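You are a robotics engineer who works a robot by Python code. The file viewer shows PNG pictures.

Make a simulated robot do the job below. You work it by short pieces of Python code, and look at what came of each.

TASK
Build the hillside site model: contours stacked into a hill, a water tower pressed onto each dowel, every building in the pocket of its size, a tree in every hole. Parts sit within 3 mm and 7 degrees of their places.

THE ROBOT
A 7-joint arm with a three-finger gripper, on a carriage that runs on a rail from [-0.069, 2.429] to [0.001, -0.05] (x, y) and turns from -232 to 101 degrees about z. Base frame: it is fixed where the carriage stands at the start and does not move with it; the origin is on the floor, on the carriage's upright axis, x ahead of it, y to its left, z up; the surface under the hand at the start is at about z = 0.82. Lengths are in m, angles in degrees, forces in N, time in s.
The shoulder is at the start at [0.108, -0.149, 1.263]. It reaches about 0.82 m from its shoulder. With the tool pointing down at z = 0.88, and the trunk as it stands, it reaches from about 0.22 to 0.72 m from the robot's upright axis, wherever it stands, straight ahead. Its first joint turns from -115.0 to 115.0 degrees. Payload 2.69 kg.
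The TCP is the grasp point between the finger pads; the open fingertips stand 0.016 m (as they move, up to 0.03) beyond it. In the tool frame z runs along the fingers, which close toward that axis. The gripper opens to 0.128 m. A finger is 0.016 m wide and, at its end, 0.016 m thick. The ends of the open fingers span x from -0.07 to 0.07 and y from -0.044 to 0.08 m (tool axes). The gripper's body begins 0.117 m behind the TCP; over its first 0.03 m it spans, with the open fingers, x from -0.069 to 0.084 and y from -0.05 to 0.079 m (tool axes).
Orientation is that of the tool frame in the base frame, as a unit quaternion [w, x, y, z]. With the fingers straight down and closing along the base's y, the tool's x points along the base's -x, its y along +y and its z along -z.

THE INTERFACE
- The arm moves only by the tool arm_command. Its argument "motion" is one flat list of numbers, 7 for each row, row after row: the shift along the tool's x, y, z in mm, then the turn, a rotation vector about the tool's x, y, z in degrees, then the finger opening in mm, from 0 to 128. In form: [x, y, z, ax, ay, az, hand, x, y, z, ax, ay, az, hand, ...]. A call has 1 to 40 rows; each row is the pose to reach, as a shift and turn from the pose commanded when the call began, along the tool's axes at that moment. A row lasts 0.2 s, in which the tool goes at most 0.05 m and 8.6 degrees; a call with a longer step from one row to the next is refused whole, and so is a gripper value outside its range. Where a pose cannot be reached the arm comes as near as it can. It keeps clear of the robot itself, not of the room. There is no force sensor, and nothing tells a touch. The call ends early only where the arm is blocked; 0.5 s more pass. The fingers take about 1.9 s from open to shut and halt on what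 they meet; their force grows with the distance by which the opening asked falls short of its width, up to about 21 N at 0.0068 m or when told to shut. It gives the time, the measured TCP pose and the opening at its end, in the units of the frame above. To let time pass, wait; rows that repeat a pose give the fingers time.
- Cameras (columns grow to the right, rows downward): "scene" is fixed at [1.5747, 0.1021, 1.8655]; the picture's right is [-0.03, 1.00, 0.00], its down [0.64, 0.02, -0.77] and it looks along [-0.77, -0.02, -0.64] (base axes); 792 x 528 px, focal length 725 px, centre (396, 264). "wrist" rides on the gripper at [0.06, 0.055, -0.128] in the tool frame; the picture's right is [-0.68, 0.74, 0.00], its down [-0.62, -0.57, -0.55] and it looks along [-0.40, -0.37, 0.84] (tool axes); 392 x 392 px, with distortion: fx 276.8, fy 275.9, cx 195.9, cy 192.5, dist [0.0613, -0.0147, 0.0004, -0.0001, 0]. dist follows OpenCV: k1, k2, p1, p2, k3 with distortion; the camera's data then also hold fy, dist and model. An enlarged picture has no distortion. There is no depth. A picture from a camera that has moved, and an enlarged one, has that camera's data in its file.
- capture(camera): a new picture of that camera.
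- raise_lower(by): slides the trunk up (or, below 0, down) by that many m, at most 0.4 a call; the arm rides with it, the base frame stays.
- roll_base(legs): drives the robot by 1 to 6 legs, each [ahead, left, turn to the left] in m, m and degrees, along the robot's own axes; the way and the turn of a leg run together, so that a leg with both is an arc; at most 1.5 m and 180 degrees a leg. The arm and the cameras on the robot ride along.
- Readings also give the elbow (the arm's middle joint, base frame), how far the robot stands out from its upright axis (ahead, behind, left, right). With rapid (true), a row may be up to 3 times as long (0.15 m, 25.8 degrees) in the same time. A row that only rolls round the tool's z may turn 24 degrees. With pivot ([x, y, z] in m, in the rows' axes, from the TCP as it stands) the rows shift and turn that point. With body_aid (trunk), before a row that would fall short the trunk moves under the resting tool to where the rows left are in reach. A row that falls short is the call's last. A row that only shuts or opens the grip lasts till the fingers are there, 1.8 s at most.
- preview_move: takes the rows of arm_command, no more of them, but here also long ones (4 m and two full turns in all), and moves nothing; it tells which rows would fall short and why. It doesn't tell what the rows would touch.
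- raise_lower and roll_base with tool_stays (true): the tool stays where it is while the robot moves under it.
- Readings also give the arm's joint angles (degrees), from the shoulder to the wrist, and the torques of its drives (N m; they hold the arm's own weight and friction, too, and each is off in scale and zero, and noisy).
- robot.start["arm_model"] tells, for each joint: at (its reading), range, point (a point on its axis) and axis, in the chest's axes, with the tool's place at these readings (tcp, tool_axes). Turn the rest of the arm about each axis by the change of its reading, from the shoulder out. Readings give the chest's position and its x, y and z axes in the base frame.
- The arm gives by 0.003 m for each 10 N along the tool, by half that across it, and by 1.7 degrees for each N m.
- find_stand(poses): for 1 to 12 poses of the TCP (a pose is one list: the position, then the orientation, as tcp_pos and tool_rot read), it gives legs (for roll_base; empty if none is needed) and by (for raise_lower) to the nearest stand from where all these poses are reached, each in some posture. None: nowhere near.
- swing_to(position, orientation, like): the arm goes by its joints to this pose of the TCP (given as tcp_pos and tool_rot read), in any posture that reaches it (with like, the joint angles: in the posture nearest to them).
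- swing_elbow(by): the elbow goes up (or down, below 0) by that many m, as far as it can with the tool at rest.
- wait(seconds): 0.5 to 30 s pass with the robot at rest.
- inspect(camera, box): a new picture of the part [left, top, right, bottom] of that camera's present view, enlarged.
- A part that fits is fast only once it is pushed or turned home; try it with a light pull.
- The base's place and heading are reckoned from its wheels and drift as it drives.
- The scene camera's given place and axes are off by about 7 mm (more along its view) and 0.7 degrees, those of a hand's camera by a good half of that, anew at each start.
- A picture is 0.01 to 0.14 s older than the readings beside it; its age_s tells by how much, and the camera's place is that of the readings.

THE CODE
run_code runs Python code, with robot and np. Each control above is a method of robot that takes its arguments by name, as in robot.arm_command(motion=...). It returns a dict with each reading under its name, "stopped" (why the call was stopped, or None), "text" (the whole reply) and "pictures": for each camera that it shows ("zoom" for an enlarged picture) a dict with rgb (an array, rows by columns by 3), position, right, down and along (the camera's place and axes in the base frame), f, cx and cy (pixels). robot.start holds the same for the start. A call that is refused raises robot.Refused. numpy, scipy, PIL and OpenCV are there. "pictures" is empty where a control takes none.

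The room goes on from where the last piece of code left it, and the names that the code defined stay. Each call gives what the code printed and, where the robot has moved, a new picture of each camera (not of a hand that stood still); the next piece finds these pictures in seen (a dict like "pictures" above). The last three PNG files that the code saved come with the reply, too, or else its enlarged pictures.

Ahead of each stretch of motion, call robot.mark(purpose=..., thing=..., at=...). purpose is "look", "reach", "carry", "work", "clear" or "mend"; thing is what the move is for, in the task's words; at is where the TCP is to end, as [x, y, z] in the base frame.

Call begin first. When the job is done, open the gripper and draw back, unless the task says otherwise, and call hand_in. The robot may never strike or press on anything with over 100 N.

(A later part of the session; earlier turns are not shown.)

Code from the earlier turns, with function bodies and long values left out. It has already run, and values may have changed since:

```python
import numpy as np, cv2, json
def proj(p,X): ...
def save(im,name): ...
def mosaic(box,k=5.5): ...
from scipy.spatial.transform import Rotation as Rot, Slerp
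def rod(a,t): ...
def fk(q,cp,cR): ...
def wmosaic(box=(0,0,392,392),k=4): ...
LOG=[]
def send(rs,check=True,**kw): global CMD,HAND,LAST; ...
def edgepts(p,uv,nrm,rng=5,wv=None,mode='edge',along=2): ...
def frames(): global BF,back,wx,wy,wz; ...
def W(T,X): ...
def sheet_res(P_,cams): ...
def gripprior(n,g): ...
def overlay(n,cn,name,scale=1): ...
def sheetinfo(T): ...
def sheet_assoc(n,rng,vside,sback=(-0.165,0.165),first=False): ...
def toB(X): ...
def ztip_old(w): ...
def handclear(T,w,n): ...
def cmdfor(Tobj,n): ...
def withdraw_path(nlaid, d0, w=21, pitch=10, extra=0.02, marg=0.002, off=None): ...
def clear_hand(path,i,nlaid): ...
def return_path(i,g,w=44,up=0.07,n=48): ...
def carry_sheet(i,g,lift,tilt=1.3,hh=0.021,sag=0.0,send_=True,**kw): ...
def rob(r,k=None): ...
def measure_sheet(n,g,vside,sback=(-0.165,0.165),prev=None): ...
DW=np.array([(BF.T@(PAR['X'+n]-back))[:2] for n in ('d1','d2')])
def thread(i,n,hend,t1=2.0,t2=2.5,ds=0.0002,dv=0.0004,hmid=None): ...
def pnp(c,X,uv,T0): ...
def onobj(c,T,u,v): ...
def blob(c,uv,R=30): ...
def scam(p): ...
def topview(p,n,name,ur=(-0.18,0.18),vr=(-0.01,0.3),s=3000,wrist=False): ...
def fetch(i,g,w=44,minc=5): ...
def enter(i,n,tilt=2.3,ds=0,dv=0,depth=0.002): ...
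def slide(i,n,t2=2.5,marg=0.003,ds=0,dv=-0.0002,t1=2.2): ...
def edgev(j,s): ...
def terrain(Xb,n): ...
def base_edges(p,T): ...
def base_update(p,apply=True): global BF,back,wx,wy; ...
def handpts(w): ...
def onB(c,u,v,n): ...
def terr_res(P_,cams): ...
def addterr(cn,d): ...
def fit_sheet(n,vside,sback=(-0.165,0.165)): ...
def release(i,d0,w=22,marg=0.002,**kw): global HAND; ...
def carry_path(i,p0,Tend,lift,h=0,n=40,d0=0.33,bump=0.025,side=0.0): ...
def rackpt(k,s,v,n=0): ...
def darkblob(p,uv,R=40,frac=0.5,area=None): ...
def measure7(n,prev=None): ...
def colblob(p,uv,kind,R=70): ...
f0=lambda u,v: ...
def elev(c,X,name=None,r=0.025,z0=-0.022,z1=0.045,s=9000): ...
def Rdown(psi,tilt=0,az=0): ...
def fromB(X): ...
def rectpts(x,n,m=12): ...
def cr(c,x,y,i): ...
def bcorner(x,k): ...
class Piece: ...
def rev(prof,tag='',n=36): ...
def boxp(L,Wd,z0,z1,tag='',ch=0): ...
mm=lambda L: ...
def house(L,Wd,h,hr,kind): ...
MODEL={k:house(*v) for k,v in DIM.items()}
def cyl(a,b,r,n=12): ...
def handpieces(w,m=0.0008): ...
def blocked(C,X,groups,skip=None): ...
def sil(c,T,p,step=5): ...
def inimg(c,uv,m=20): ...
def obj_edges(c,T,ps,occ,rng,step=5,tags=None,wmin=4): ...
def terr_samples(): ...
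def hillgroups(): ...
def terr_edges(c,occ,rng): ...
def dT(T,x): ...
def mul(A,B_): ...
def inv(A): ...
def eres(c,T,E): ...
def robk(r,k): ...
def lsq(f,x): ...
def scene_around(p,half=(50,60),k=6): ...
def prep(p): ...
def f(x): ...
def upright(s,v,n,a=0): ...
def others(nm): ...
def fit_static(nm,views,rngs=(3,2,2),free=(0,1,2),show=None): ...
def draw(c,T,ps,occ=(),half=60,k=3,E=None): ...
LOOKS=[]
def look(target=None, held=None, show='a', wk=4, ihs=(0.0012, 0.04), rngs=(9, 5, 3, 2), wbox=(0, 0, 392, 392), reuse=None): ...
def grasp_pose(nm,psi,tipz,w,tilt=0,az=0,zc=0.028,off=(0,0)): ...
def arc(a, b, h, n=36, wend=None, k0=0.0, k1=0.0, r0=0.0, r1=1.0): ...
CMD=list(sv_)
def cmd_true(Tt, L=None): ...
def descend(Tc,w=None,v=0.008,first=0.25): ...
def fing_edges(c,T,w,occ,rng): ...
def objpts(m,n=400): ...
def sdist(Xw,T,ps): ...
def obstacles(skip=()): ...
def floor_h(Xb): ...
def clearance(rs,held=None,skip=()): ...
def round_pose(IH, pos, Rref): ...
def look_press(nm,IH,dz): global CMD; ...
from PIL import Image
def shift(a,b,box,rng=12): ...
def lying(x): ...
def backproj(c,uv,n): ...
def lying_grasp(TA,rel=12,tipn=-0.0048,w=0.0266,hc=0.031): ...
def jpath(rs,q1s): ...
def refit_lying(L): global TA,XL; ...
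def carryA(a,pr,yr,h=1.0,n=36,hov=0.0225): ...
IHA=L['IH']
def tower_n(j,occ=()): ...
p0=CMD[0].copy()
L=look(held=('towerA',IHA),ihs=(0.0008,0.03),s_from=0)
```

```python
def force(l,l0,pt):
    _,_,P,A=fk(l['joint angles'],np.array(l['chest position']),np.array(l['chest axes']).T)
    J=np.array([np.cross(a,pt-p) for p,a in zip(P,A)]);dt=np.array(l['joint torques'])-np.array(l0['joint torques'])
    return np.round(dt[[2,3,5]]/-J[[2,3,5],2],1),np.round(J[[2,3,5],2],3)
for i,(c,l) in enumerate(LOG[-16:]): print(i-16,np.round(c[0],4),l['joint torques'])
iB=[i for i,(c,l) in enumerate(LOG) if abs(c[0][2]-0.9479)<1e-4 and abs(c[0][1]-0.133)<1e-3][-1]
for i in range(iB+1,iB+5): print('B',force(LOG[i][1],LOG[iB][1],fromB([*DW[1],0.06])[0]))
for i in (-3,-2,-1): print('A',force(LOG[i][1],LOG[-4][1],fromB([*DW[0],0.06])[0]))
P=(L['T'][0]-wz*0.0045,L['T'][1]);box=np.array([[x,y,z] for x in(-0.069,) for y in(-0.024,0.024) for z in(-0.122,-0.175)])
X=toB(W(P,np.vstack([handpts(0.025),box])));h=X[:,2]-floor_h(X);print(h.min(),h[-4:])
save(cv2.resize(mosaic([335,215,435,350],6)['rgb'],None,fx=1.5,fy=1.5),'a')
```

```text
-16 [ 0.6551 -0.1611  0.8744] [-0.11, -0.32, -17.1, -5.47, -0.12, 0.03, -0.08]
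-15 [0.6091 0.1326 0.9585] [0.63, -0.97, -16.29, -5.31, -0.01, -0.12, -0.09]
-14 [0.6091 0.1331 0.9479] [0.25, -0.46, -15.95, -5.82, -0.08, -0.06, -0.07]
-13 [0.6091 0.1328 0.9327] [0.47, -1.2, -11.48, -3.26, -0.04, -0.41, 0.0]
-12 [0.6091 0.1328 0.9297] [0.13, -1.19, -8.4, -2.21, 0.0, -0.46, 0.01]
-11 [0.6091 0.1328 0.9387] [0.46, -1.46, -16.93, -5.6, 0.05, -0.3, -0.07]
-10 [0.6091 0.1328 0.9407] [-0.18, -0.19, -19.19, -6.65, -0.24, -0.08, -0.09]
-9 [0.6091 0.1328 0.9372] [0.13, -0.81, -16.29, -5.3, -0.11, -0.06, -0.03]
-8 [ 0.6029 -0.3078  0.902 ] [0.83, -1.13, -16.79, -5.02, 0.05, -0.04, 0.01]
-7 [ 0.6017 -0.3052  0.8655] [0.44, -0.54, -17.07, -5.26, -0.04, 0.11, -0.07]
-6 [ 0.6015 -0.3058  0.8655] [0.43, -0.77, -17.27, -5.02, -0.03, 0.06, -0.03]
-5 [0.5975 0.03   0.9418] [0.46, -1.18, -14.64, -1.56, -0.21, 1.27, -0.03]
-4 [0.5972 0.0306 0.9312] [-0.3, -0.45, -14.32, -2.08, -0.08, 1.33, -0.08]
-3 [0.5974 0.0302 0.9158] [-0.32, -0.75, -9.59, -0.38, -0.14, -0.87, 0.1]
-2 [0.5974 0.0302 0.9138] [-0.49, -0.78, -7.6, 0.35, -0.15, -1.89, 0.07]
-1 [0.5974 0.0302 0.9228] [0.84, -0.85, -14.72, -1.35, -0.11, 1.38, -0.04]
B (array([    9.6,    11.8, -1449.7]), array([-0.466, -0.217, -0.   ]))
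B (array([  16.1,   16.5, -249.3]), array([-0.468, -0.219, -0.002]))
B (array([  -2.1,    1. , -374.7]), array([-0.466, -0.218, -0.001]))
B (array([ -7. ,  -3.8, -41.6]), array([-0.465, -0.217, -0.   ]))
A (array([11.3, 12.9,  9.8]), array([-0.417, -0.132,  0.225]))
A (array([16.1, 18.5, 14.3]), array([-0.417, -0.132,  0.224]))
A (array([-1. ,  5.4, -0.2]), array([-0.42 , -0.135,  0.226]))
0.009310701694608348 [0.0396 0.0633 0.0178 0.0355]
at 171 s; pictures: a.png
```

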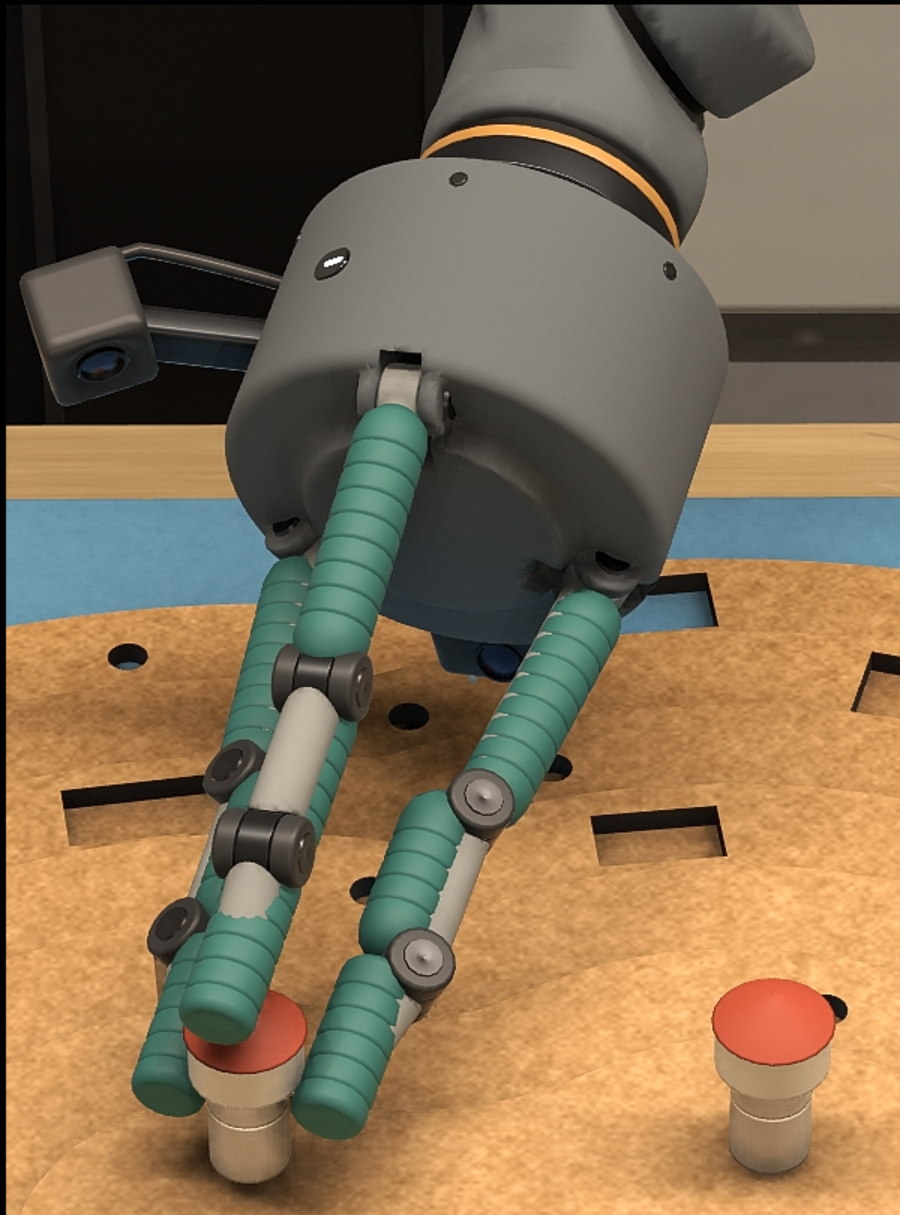

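```python
IHA=L['IH'];pA=CMD[0].copy();RA=CMD[1].copy();side=np.cross(wz,RA[:,2]);side/=np.linalg.norm(side)
def pressA(z,deg): return (pA+wz*(z-pA[2]),rod(side,np.radians(deg))@RA,0)
robot.mark(purpose='work',thing='water tower',at=[float(v) for v in pA-wz*0.005])
send([pressA(0.9195,0),pressA(0.916,0.2),pressA(0.913,0.5),pressA(0.911,0.8)])
print(force(LOG[-1][1],LOG[-5][1],fromB([*DW[0],0.06])[0]))
tower_n(0,[((L['T'][0]-wz*0.0035,L['T'][1]),handpieces(0.0252))])
Lp=look_press('towerA',IHA,0.0075)
```

```text
t 171.6 stopped None tcp [0.6002 0.026  0.9168] err mm [ 2.8 -4.2  5.8] rot err [-0.28 -1.37 -0.21] w 0.0252 
 q [52.7, -107.7, 73.9, 107.2, -138.0, 93.1, 10.3] tau [-0.08, -0.52, -7.07, 0.74, -0.03, -2.29, -0.02] chest z 1.1644
(array([17.4, 21.5, 16.1]), array([-0.417, -0.131,  0.225]))
tower 0 [-0.67  0.   42.29] 126 0.37
tool off mm [ 0.06 -1.04 -0.91] deg [-0.2  -0.09  0.01] sd [0.25 0.12 0.23] | [('fing', 88, 0.22), ('terr', 20, 0.11), ('towerB', 40, 0.88), ('held_s', 123, 0.29), ('held_w', 102, 0.6)]
in hand d mm [ 0.06 -0.08  0.24] deg [-0.2   0.17  0.  ] sd [0.15 0.16 0.36] [0.33 0.3  0.11]
part at [-58.43  24.82  42.18] lean s,v [-0.51 -1.  ] yaw -17.77
at 172 s; pictures: scene, wrist, a.png
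```

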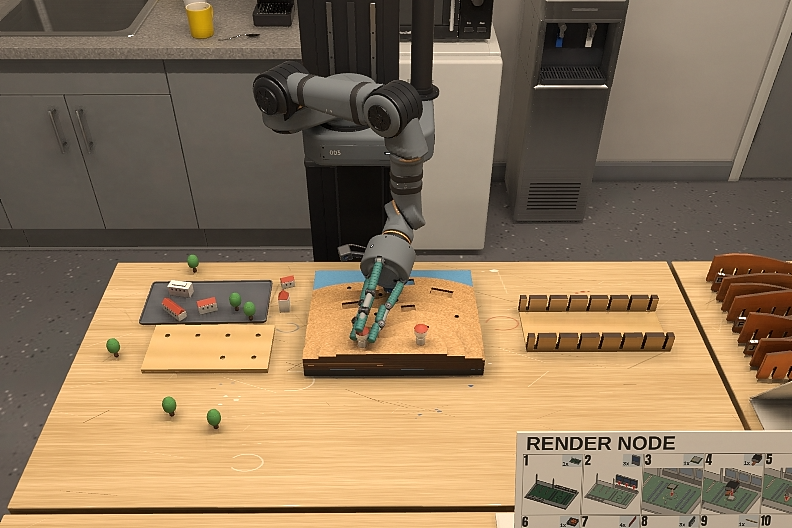

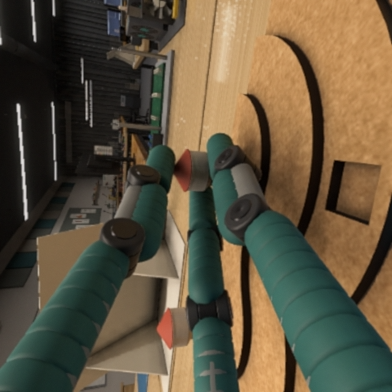

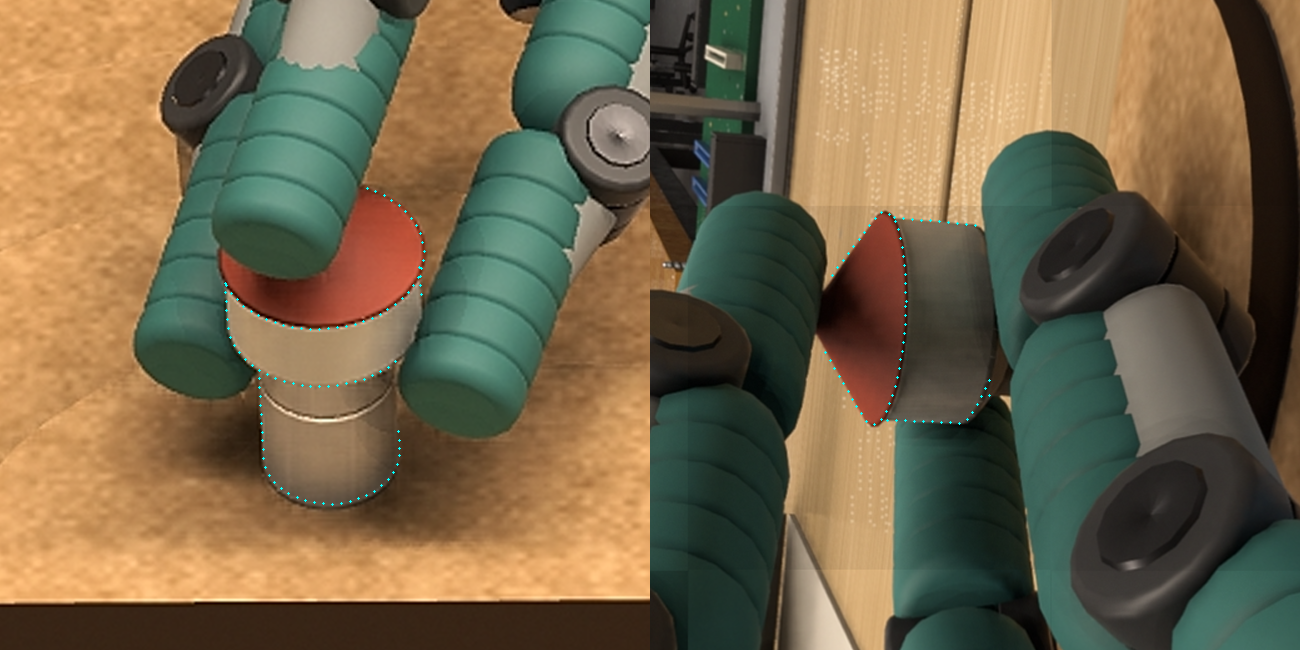

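```python
robot.mark(purpose='work',thing='water tower',at=[float(v) for v in pA])
send([pressA(0.9155,0.35),pressA(0.9195,0),pressA(0.922,0)])
print(force(LOG[-1][1],LOG[-6][1],fromB([*DW[0],0.06])[0]))
tower_n(0,[((L['T'][0]-wz*0.0035,L['T'][1]),handpieces(0.0252))])
Lp=look_press('towerA',IHA,-0.0025)
```

```text
t 172.5 stopped None tcp [0.601  0.0278 0.9202] err mm [ 3.6 -2.4 -1.8] rot err [-0.07  0.15 -0.37] w 0.0252 
 q [52.8, -107.8, 72.6, 108.2, -137.5, 92.2, 10.2] tau [0.5, -0.87, -14.3, -1.73, 0.0, 1.35, -0.11] chest z 1.1624
(array([ 0. ,  2.6, -0.1]), array([-0.417, -0.132,  0.225]))
tower 0 [-0.61  0.   44.23] 125 0.39
tool off mm [ 0.81 -0.68  0.21] deg [-0.22  0.08 -0.37] sd [0.24 0.13 0.22] | [('fing', 88, 0.24), ('terr', 20, 1.2), ('towerB', 52, 0.9), ('held_s', 121, 0.28), ('held_w', 101, 0.49)]
in hand d mm [ 0.08  0.09 -0.08] deg [0.05 0.12 0.  ] sd [0.15 0.16 0.34] [0.31 0.29 0.11]
part at [-58.37  24.19  44.51] lean s,v [-0.39 -0.63] yaw -18.15
at 173 s; pictures: scene, wrist, a.png
```

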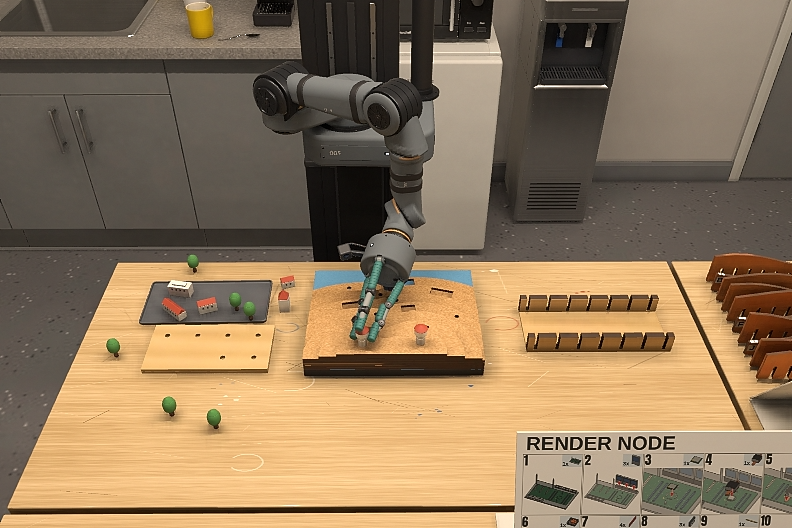

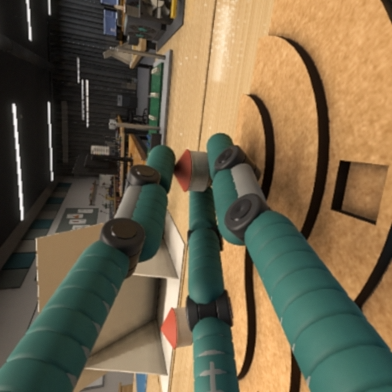

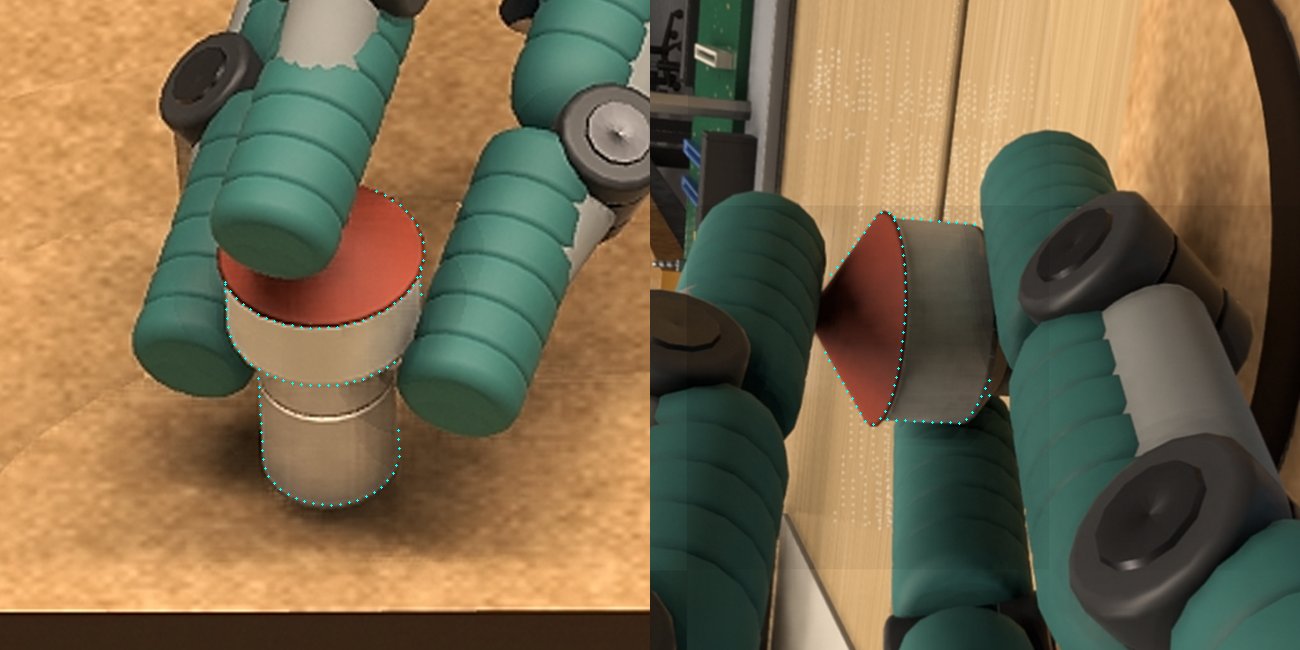

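```python
tower_n(1)
wv=wmosaic((150,280,280,380),6);save(cv2.resize(wv['rgb'],None,fx=1.6,fy=1.6,interpolation=cv2.INTER_CUBIC),'a')
ma=mosaic([345,320,440,360],6);save(cv2.resize(ma['rgb'],None,fx=2.6,fy=2.6,interpolation=cv2.INTER_CUBIC),'b')
wv=wmosaic((220,130,320,230),6);save(cv2.resize(wv['rgb'],None,fx=1.6,fy=1.6,interpolation=cv2.INTER_CUBIC),'c')
```

```text
tower 1 [-0.01 -0.   43.45] 171 0.44
at 173 s; pictures: a.png, b.png, c.png
```

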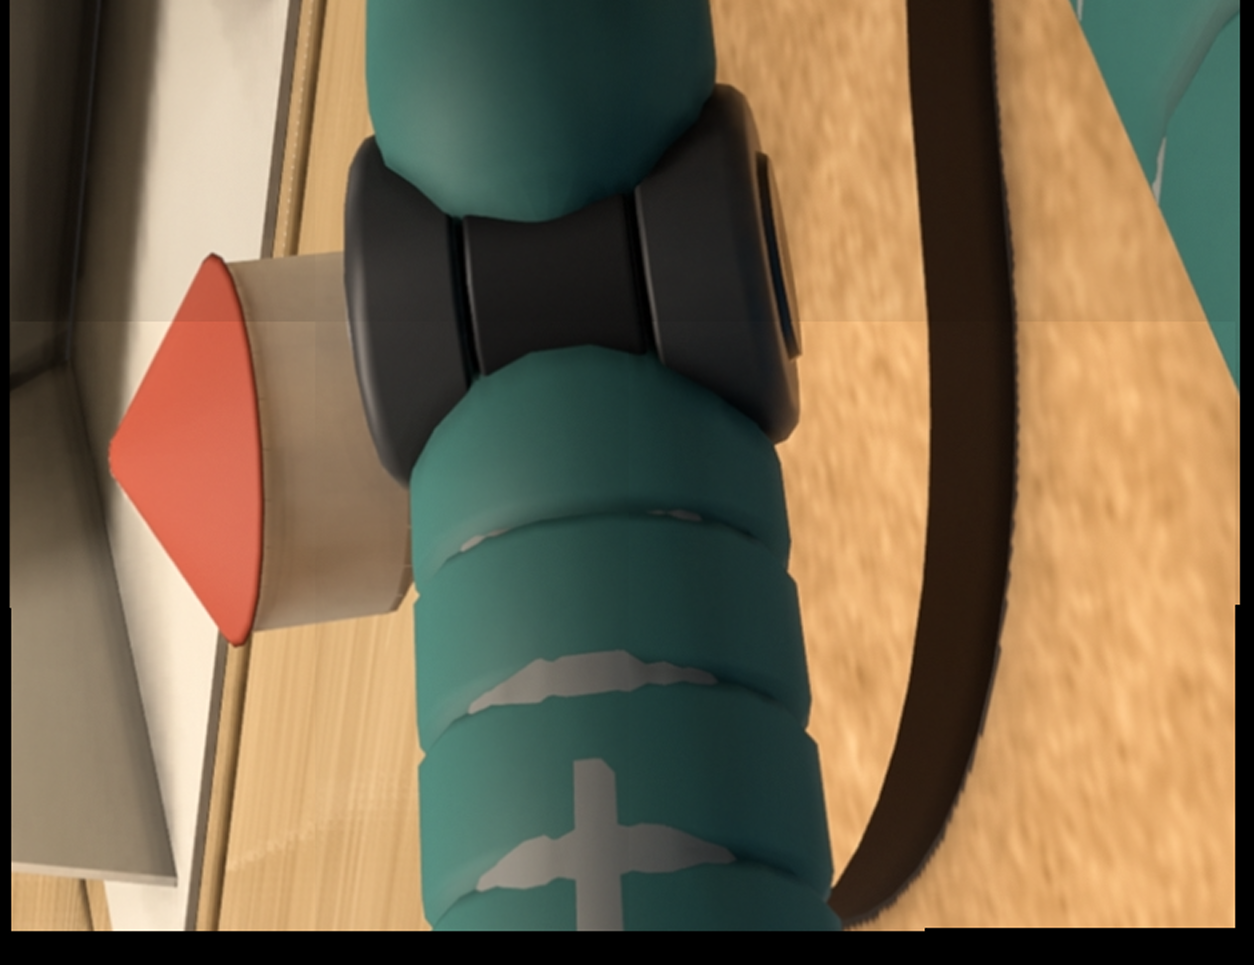

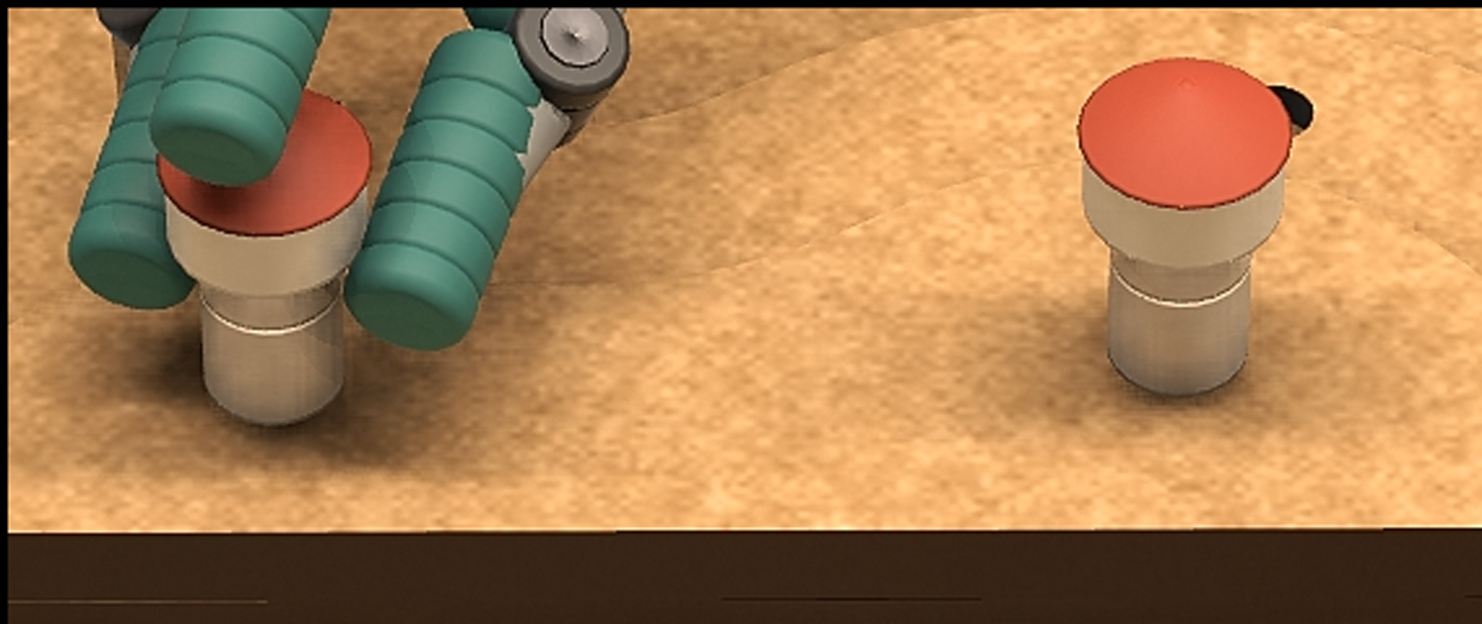

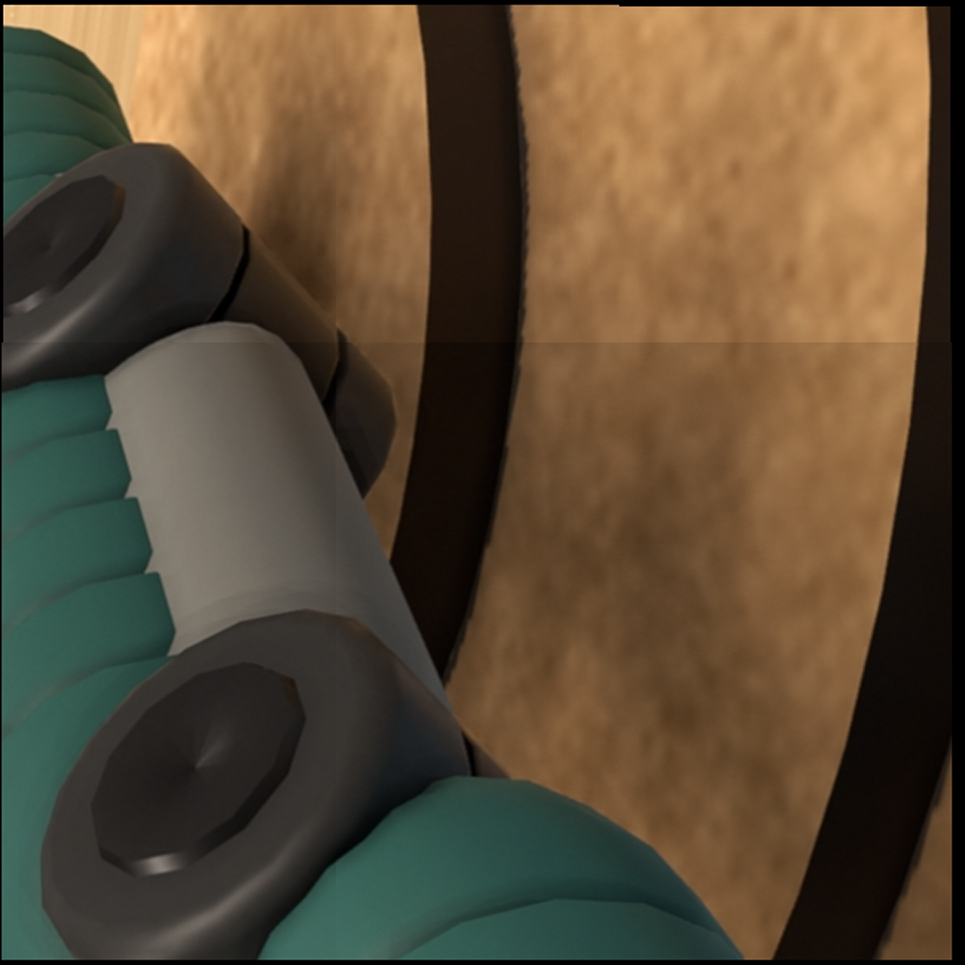

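```python
IHA=Lp['IH']
T=Lp['T'];Tt=round_pose(IHA,fromB([*DW[0],0.0445])[0],T[1])
dp=Tt[0]-T[0];dR=Tt[1]@T[1].T;print(np.round(BF.T@dp*1000,2),np.degrees(Rot.from_matrix(dR).as_rotvec()).round(2))
pA=CMD[0]+dp;RA=dR@CMD[1]
robot.mark(purpose='work',thing='water tower',at=[float(v) for v in pA-wz*0.002])
send([(pA-wz*d,RA,0) for d in (0,0.001,0.002,0.003,0.004,0.005)])
iF=[i for i,(c,l) in enumerate(LOG) if abs(c[0][2]-0.9312)<1e-4][-1]
print(force(LOG[-1][1],LOG[iF][1],fromB([*DW[0],0.06])[0]))
tower_n(0,[((T[0]-wz*0.001,T[1]),handpieces(0.0252))])
Lp=look_press('towerA',IHA,0.003)
```

```text
[ 0.62  0.27 -0.26] [-0.37 -0.64 -0.  ]
t 174.0 stopped None tcp [0.5996 0.028  0.9163] err mm [ 2.5 -2.8 -0.4] rot err [-0.39 -0.44 -0.24] w 0.0252 
 q [52.1, -107.7, 74.3, 107.2, -137.7, 94.2, 9.7] tau [0.11, -0.28, -12.04, -1.0, 0.06, 0.23, -0.11] chest z 1.1626
(array([5.5, 8.6, 4.9]), array([-0.412, -0.126,  0.226]))
tower 0 [-0.07  0.   43.48] 123 0.31
tool off mm [ 0.81 -0.99 -0.79] deg [-0.09 -0.07  0.03] sd [0.54 0.14 0.46] | [('fing', 87, 0.25), ('terr', 9, 0.11), ('towerB', 9, 0.51), ('held_s', 125, 0.29), ('held_w', 100, 0.44)]
in hand d mm [-0.18 -0.16  0.37] deg [-0.03  0.17  0.  ] sd [0.15 0.17 0.37] [0.31 0.29 0.11]
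part at [-58.02  23.56  43.92] lean s,v [0.04 0.14] yaw -17.74
at 174 s; pictures: scene, wrist, a.png
```

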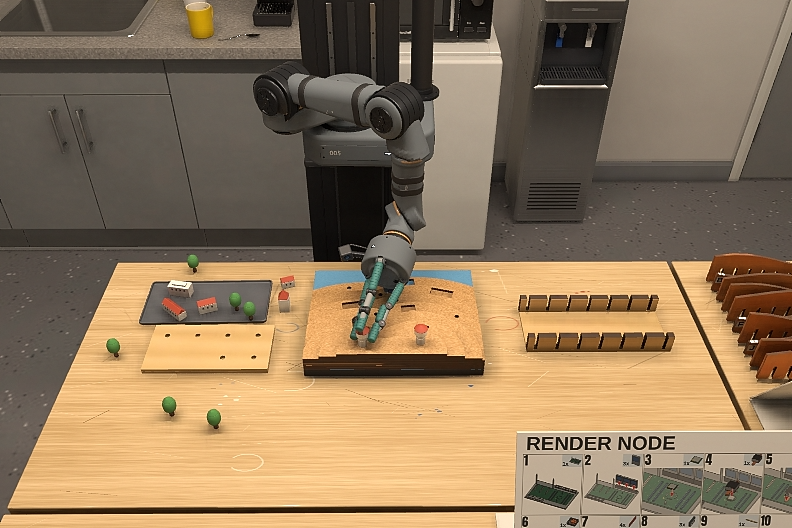

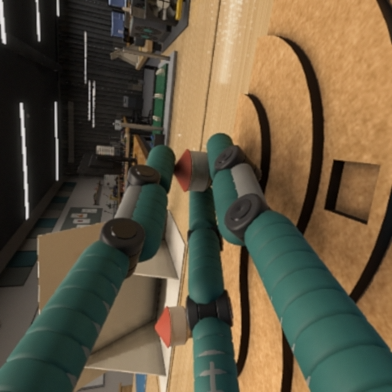

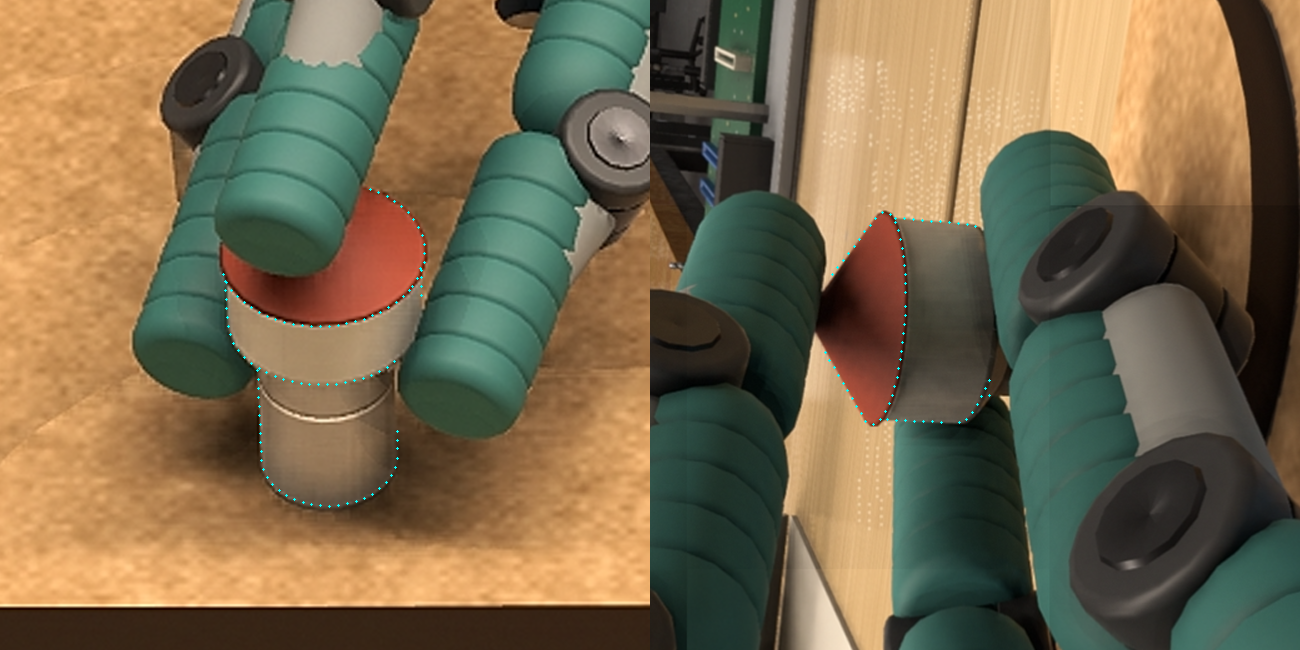

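```python
pA=CMD[0].copy();T=Lp['T']
for steps in [(0.002,0.004,0.0055),(0.007,0.0085)]:
    send([(pA-wz*d,RA,0) for d in steps])
    print(force(LOG[-1][1],LOG[iF][1],fromB([*DW[0],0.06])[0]))
    x=tower_n(0,[(T,handpieces(0.0252))])
    if x[2]<0.0429: break
Lp=look_press('towerA',IHA,0.003+steps[-1])
```

```text
t 175.0 stopped None tcp [0.5992 0.0278 0.9158] err mm [ 2.1 -3.   4.6] rot err [-0.1  -1.18 -0.25] w 0.0252 
 q [52.1, -107.6, 75.1, 106.7, -138.4, 95.2, 10.0] tau [0.19, -1.84, -7.34, 1.06, -0.26, -2.57, -0.05] chest z 1.1635
(array([16.9, 24.8, 17.2]), array([-0.413, -0.126,  0.226]))
tower 0 [-0.15 -0.   43.83] 125 0.41
t 175.6 stopped None tcp [0.5993 0.0276 0.9153] err mm [ 2.2 -3.2  7.1] rot err [-0.07 -1.53 -0.28] w 0.0252 
 q [51.9, -107.5, 75.6, 106.3, -138.4, 95.7, 10.0] tau [-1.04, -1.74, -4.07, 1.38, -0.59, -4.07, 0.02] chest z 1.1635
(array([24.8, 27.5, 23.8]), array([-0.413, -0.126,  0.226]))
tower 0 [-0.13 -0.   43.95] 124 0.47
tool off mm [ 0.92 -0.97 -0.38] deg [ 0.03 -0.09 -0.02] sd [0.55 0.17 0.49] | [('fing', 89, 0.22), ('towerB', 10, 1.23), ('held_s', 124, 0.38), ('held_w', 101, 0.5)]
in hand d mm [ 0.08 -0.3   0.39] deg [-0.1   0.11  0.  ] sd [0.15 0.17 0.38] [0.34 0.3  0.11]
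part at [-58.    23.34  44.61] lean s,v [-0.11  0.24] yaw -17.8
at 176 s; pictures: scene, wrist, a.png
```

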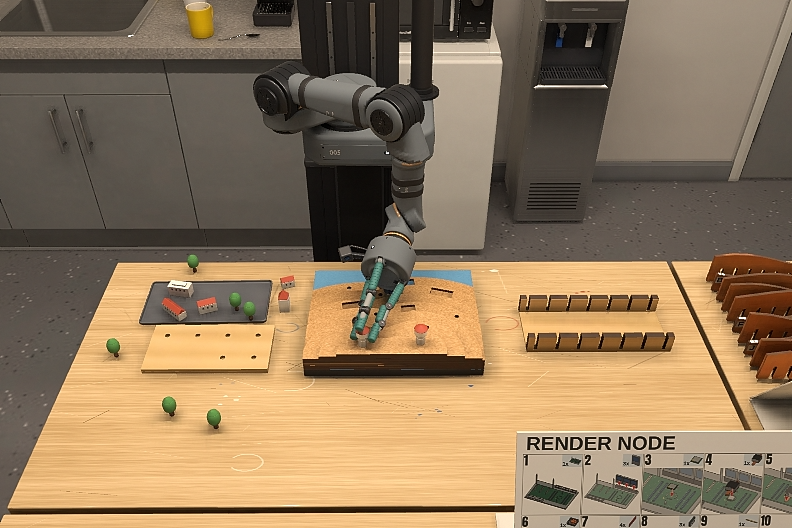

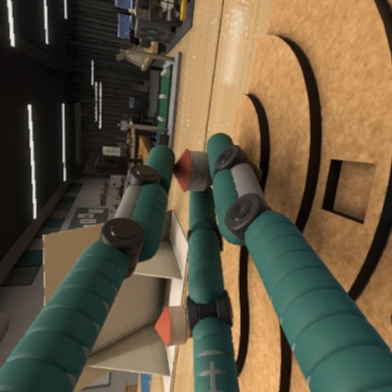

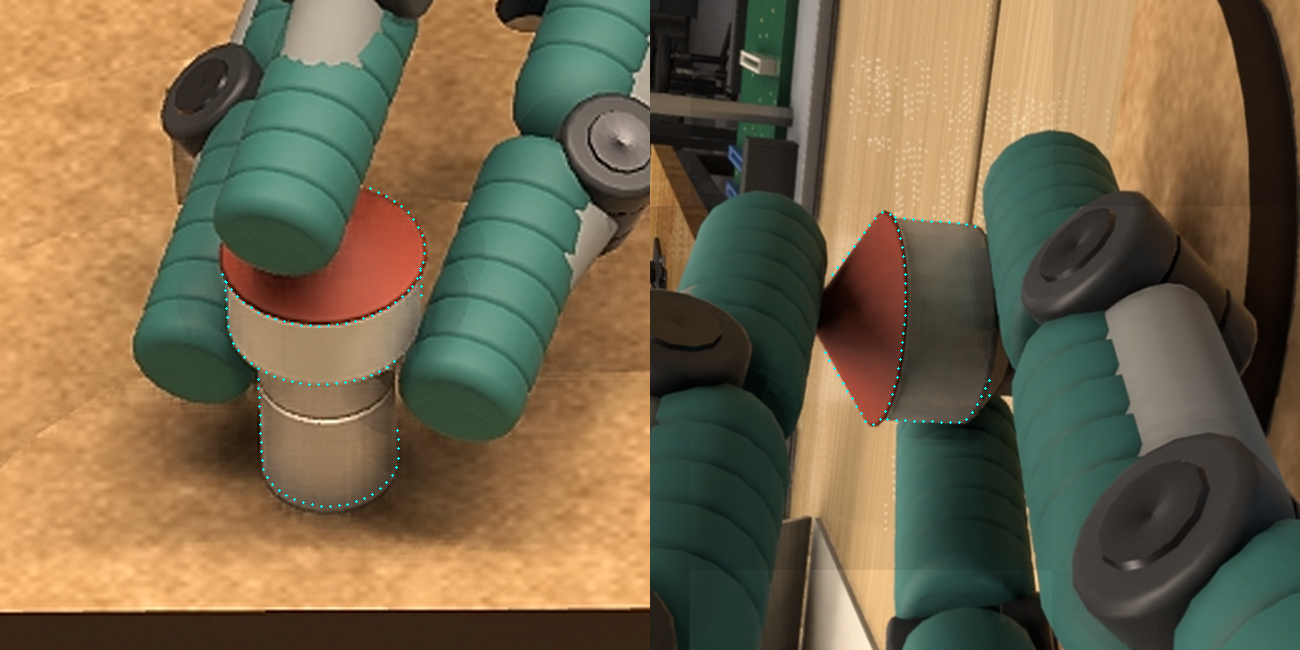

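```python
import os,glob
fs=sorted(glob.glob('pics/*.png'),key=lambda f:int(os.path.basename(f).split('_')[0]) if os.path.basename(f).split('_')[0].isdigit() else 0)
print(len(fs),[os.path.basename(f) for f in fs if 'zoom' not in f][-40:])
im=Image.open(fs[-3]);print(fs[-3],im.size,im.info)
```

```text
1373 ['930_scene.png', '960_scene.png', '960_wrist.png', '990_wrist.png', '990_scene.png', '991_scene.png', '1039_wrist.png', '1039_scene.png', '1069_wrist.png', '1069_scene.png', '1074_scene.png', '1074_wrist.png', '1079_wrist.png', '1079_scene.png', '1109_scene.png', '1109_wrist.png', '1139_scene.png', '1139_wrist.png', '1168_wrist.png', '1168_scene.png', '1171_wrist.png', '1171_scene.png', '1201_wrist.png', '1201_scene.png', '1231_wrist.png', '1231_scene.png', '1261_scene.png', '1261_wrist.png', '1267_wrist.png', '1267_scene.png', '1271_scene.png', '1271_wrist.png', '1331_wrist.png', '1331_scene.png', '1362_wrist.png', '1362_scene.png', '1405_wrist.png', '1405_scene.png', '1439_wrist.png', '1439_scene.png']
pics/1438_zoom.png (392, 392) {}
at 176 s; pictures: none, as the robot has not moved
```

```python
num=lambda f:int(os.path.basename(f).split('_')[0])
Z=[f for f in fs if 'zoom' in f and num(f)>=960 and Image.open(f).size==(792,528)]
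ref=mosaic([330,300,460,380],6);Rg=cv2.cvtColor(ref['rgb'],cv2.COLOR_RGB2GRAY).astype(np.float32)
cr=scam(ref);tm=proj(cr,fromB([-0.004,0.012,0.042]))[0].astype(int)
tpl=Rg[tm[1]-14:tm[1]+30,tm[0]-50:tm[0]+50]
def sub(R):
    j,i=np.unravel_index(R.argmax(),R.shape);f=lambda m,c,p:0.5*(m-p)/(m-2*c+p)
    if not(0<j<R.shape[0]-1 and 0<i<R.shape[1]-1):return None,0
    return np.array([i+f(*R[j,i-1:i+2]),j+f(*R[j-1:j+2,i])]),R.max()
hp_=lambda g:g-cv2.GaussianBlur(g,(0,0),4)
RES=[]
for f in Z:
    im=np.array(Image.open(f).convert('RGB'));g=cv2.cvtColor(im,cv2.COLOR_RGB2GRAY).astype(np.float32)
    t2=hp_(Rg)[tm[1]-30:tm[1]+8,tm[0]-50:tm[0]+50]
    o,sc=sub(cv2.matchTemplate(hp_(g),t2,cv2.TM_CCOEFF_NORMED))
    if sc<0.6:continue
    off=np.round(o-np.array([tm[0]-50,tm[1]-30]));c=dict(cr);c.pop('fimg',None);c={k:v for k,v in c.items() if k in('position','right','down','along','f','cx','cy')};c.update(rgb=im,cx=cr['cx']+off[0],cy=cr['cy']+off[1]);prep(c)
    row=[num(f),round(float(sc),2)]
    for j in (0,1):
        th=np.radians(np.linspace(-50,50,15));out=[]
        for r_,h_,wv_ in((0.0085,0.0,None),(0.0085,0.0157,None),(0.0126,0.0357,None)):
            X=fromB(np.stack([DW[j][0]+r_*np.sin(th),DW[j][1]-r_*np.cos(th),0.043+h_+0*th],1));uv=proj(c,X)
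            if not inimg(c,uv).all():out.append(None);continue
            N=np.stack([np.sin(th)*0.7,np.cos(th)],1);N/=np.linalg.norm(N,axis=1)[:,None]
            q,w=edgepts(c,uv,N,7,None,along=1);out.append(round(float(np.median(((q-uv)*N).sum(1)/N[:,1])*-0.306/0.7+43),1))
        row.append(out)
    RES.append((row,c));print(row)
```

```text
[963, 0.96, [None, None, None], [42.5, 42.5, 42.2]]
[1012, 0.96, [None, None, None], [42.5, 42.5, 42.2]]
[1042, 0.96, [None, None, None], [43.7, 43.5, 43.1]]
[1076, 0.96, [None, None, None], [43.7, 43.6, 43.2]]
[1174, 0.96, [44.1, 43.5, 44.0], [43.9, 43.6, 43.1]]
[1204, 0.96, [43.5, 40.4, 41.0], [43.8, 43.6, 43.1]]
[1234, 0.96, [43.8, 43.7, 43.5], [43.8, 43.6, 43.1]]
[1263, 0.96, [43.8, 43.7, 43.5], [43.8, 43.6, 43.1]]
[1266, 0.97, [43.8, 43.7, 43.6], [43.8, 43.6, 43.1]]
[1270, 0.96, [45.9, 45.7, 45.9], [43.8, 43.6, 43.1]]
[1272, 0.96, [45.9, 45.7, 45.9], [43.9, 43.6, 43.1]]
[1300, 0.96, [45.9, 45.7, 45.9], [43.9, 43.6, 43.1]]
[1303, 0.96, [42.7, 42.4, 42.2], [43.9, 43.6, 43.1]]
[1304, 0.96, [41.9, 42.4, 42.2], [43.8, 43.6, 43.1]]
[1334, 0.96, [44.4, 44.6, 44.2], [43.8, 43.6, 43.1]]
[1335, 0.96, [44.4, 44.6, 44.2], [43.8, 43.6, 43.1]]
[1370, 0.96, [44.3, 44.6, 44.2], [43.8, 43.6, 43.1]]
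[1377, 0.97, [43.4, 43.5, 43.5], [43.8, 43.6, 43.1]]
[1378, 0.96, [43.5, 43.5, 43.5], [43.8, 43.6, 43.1]]
[1408, 0.97, [43.5, 43.7, 44.0], [43.8, 43.6, 43.1]]
[1411, 0.98, [43.4, 43.7, 44.2], [43.9, 43.6, 43.1]]
[1412, 0.97, [43.4, 43.7, 44.1], [43.8, 43.6, 43.1]]
at 176 s; pictures: 1440_zoom.png, 1441_zoom.png
```

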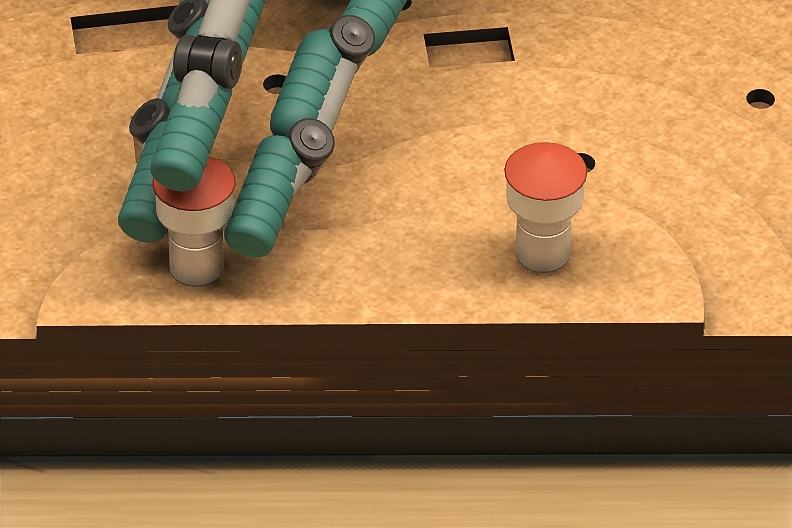

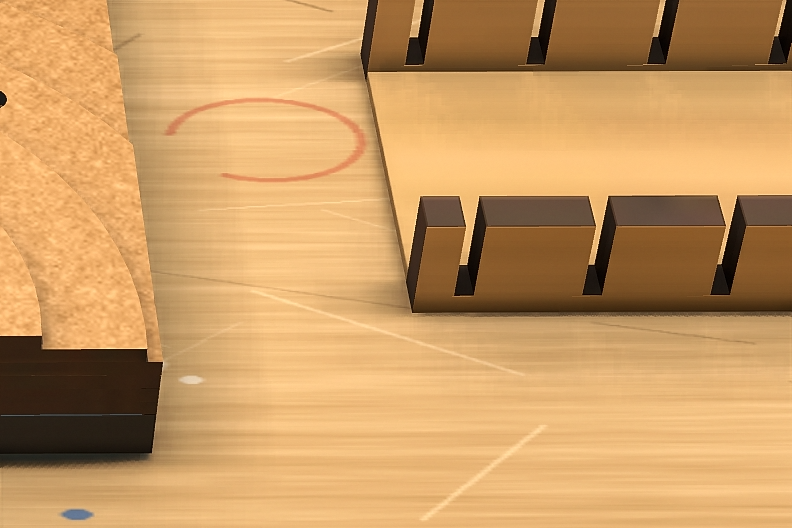

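```python
robot.mark(purpose='work',thing='water tower',at=[float(v) for v in pA+wz*0.001])
def atz(z): return (pA+wz*(z-pA[2]),RA,0)
def rims(j,occ=None):
    c=scam(prep(scene_around(fromB([*DW[j],0.062])[0],(25,25))));th=np.radians(np.linspace(-50,50,15));out=[]
    for r_,h_ in ((0.0085,0.0),(0.0085,0.0157),(0.0126,0.0357)):
        X=fromB(np.stack([DW[j][0]+r_*np.sin(th),DW[j][1]-r_*np.cos(th),0.0435+h_+0*th],1));uv=proj(c,X)
        N=np.stack([np.sin(th)*0.7,np.cos(th)],1);N/=np.linalg.norm(N,axis=1)[:,None]
        q,w=edgepts(c,uv,N,8,None,along=1);out.append(round(float(np.median(((q-uv)*N).sum(1)/N[:,1])*-0.306/0.7+43.5),1))
    print('rims',j,out);return out
send([atz(z) for z in (0.9115,0.915,0.9175,0.9192,0.9204,0.9212)])
print(force(LOG[-1][1],LOG[iF][1],fromB([*DW[0],0.06])[0]));rims(0);rims(1)
save(np.zeros((8,8,3),np.uint8),'a')
```

```text
t 177.2 stopped None tcp [0.6002 0.0279 0.9202] err mm [ 3.1 -2.9 -1. ] rot err [-0.24 -0.01  0.18] w 0.0252 
 q [52.3, -107.6, 73.3, 108.2, -138.1, 93.7, 9.9] tau [0.55, -1.05, -14.12, -1.64, -0.15, 1.44, -0.05] chest z 1.1628
(array([ 0.5,  3.4, -0.5]), array([-0.414, -0.129,  0.226]))
rims 0 [45.2, 45.5, 45.5]
rims 1 [43.9, 43.6, 43.1]
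at 177 s; pictures: scene, wrist, a.png
```

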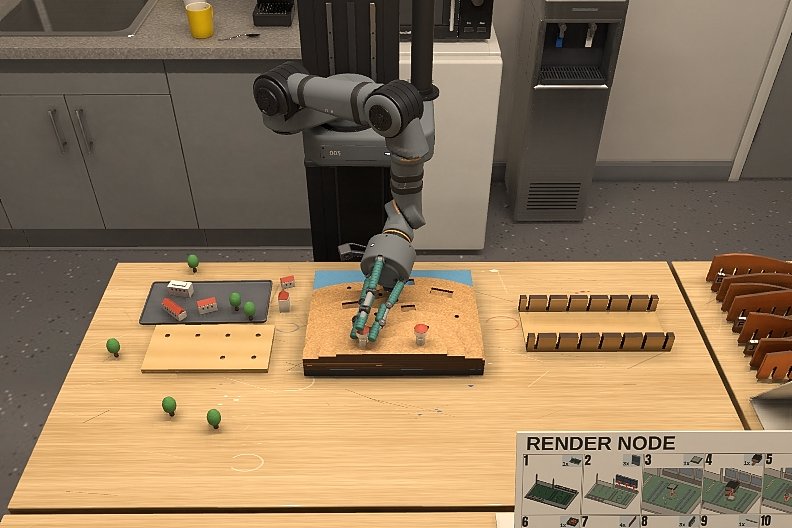

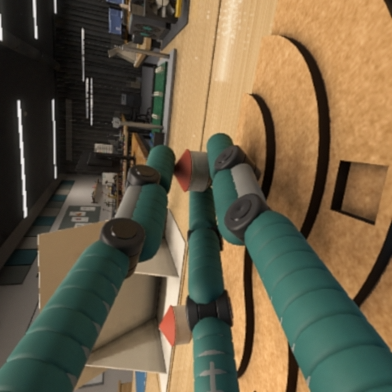

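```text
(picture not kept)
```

```python
Lnow=look_press('towerA',IHA,0.0)
# tile data of the standard wrist mosaic
k=4;w_=98;xs=np.linspace(0,392-w_,int(np.ceil((392-w_)/(w_-8)))+1);TI=[]
for x in xs:
    for y in xs:
        p=robot.inspect(camera='wrist',box=[int(x),int(y),int(x)+w_,int(y)+w_])['pictures']['zoom'];TI.append((p['f'],p['cx'],p['cy']))
fs=sorted(glob.glob('pics/*.png'),key=num);WZ=[num(f) for f in fs if 'zoom' in f and num(f)>=900 and Image.open(f).size==(392,392)]
runs=np.split(np.array(WZ),np.where(np.diff(WZ)>1)[0]+1);print([(r[0],len(r)) for r in runs])
def wm_from(n0):
    f=276.8*4;cx=195.9*4;cy=192.5*4;out=np.zeros((1568,1568,3),np.uint8)
    for i,(pf,pcx,pcy) in enumerate(TI):
        rgb=np.array(Image.open('pics/%d_zoom.png'%(n0+i)).convert('RGB'));s=f/pf
        M=np.array([[s,0,(cx-0.5)-s*(pcx-0.5)],[0,s,(cy-0.5)-s*(pcy-0.5)]],float);im=cv2.warpAffine(rgb,M,(1568,1568))
        m=np.zeros((392,392),np.uint8);m[3:-3,3:-3]=255;m=cv2.warpAffine(m,M,(1568,1568))==255;out[m]=im[m]
    return out
save(np.zeros((8,8,3),np.uint8),'a')
```

```text
tool off mm [ 0.31 -0.61 -1.03] deg [-0.18 -0.07 -0.02] sd [0.24 0.12 0.23] | [('fing', 88, 0.23), ('terr', 22, 0.12), ('towerB', 45, 1.0), ('held_s', 125, 0.3), ('held_w', 101, 0.44)]
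in hand d mm [-0.14 -0.16  0.21] deg [ 0. -0.  0.] sd [0.15 0.16 0.35] [0.31 0.28 0.11]
part at [-57.61  24.19  45.22] lean s,v [-0.04  0.14] yaw -17.79
[(np.int64(905), 25), (np.int64(935), 25), (np.int64(965), 25), (np.int64(994), 16), (np.int64(1014), 25), (np.int64(1044), 25), (np.int64(1084), 25), (np.int64(1114), 25), (np.int64(1143), 25), (np.int64(1176), 25), (np.int64(1206), 25), (np.int64(1236), 25), (np.int64(1274), 25), (np.int64(1306), 25), (np.int64(1337), 25), (np.int64(1364), 6), (np.int64(1371), 4), (np.int64(1380), 25), (np.int64(1414), 25), (np.int64(1449), 50)]
at 177 s; pictures: a.png
```

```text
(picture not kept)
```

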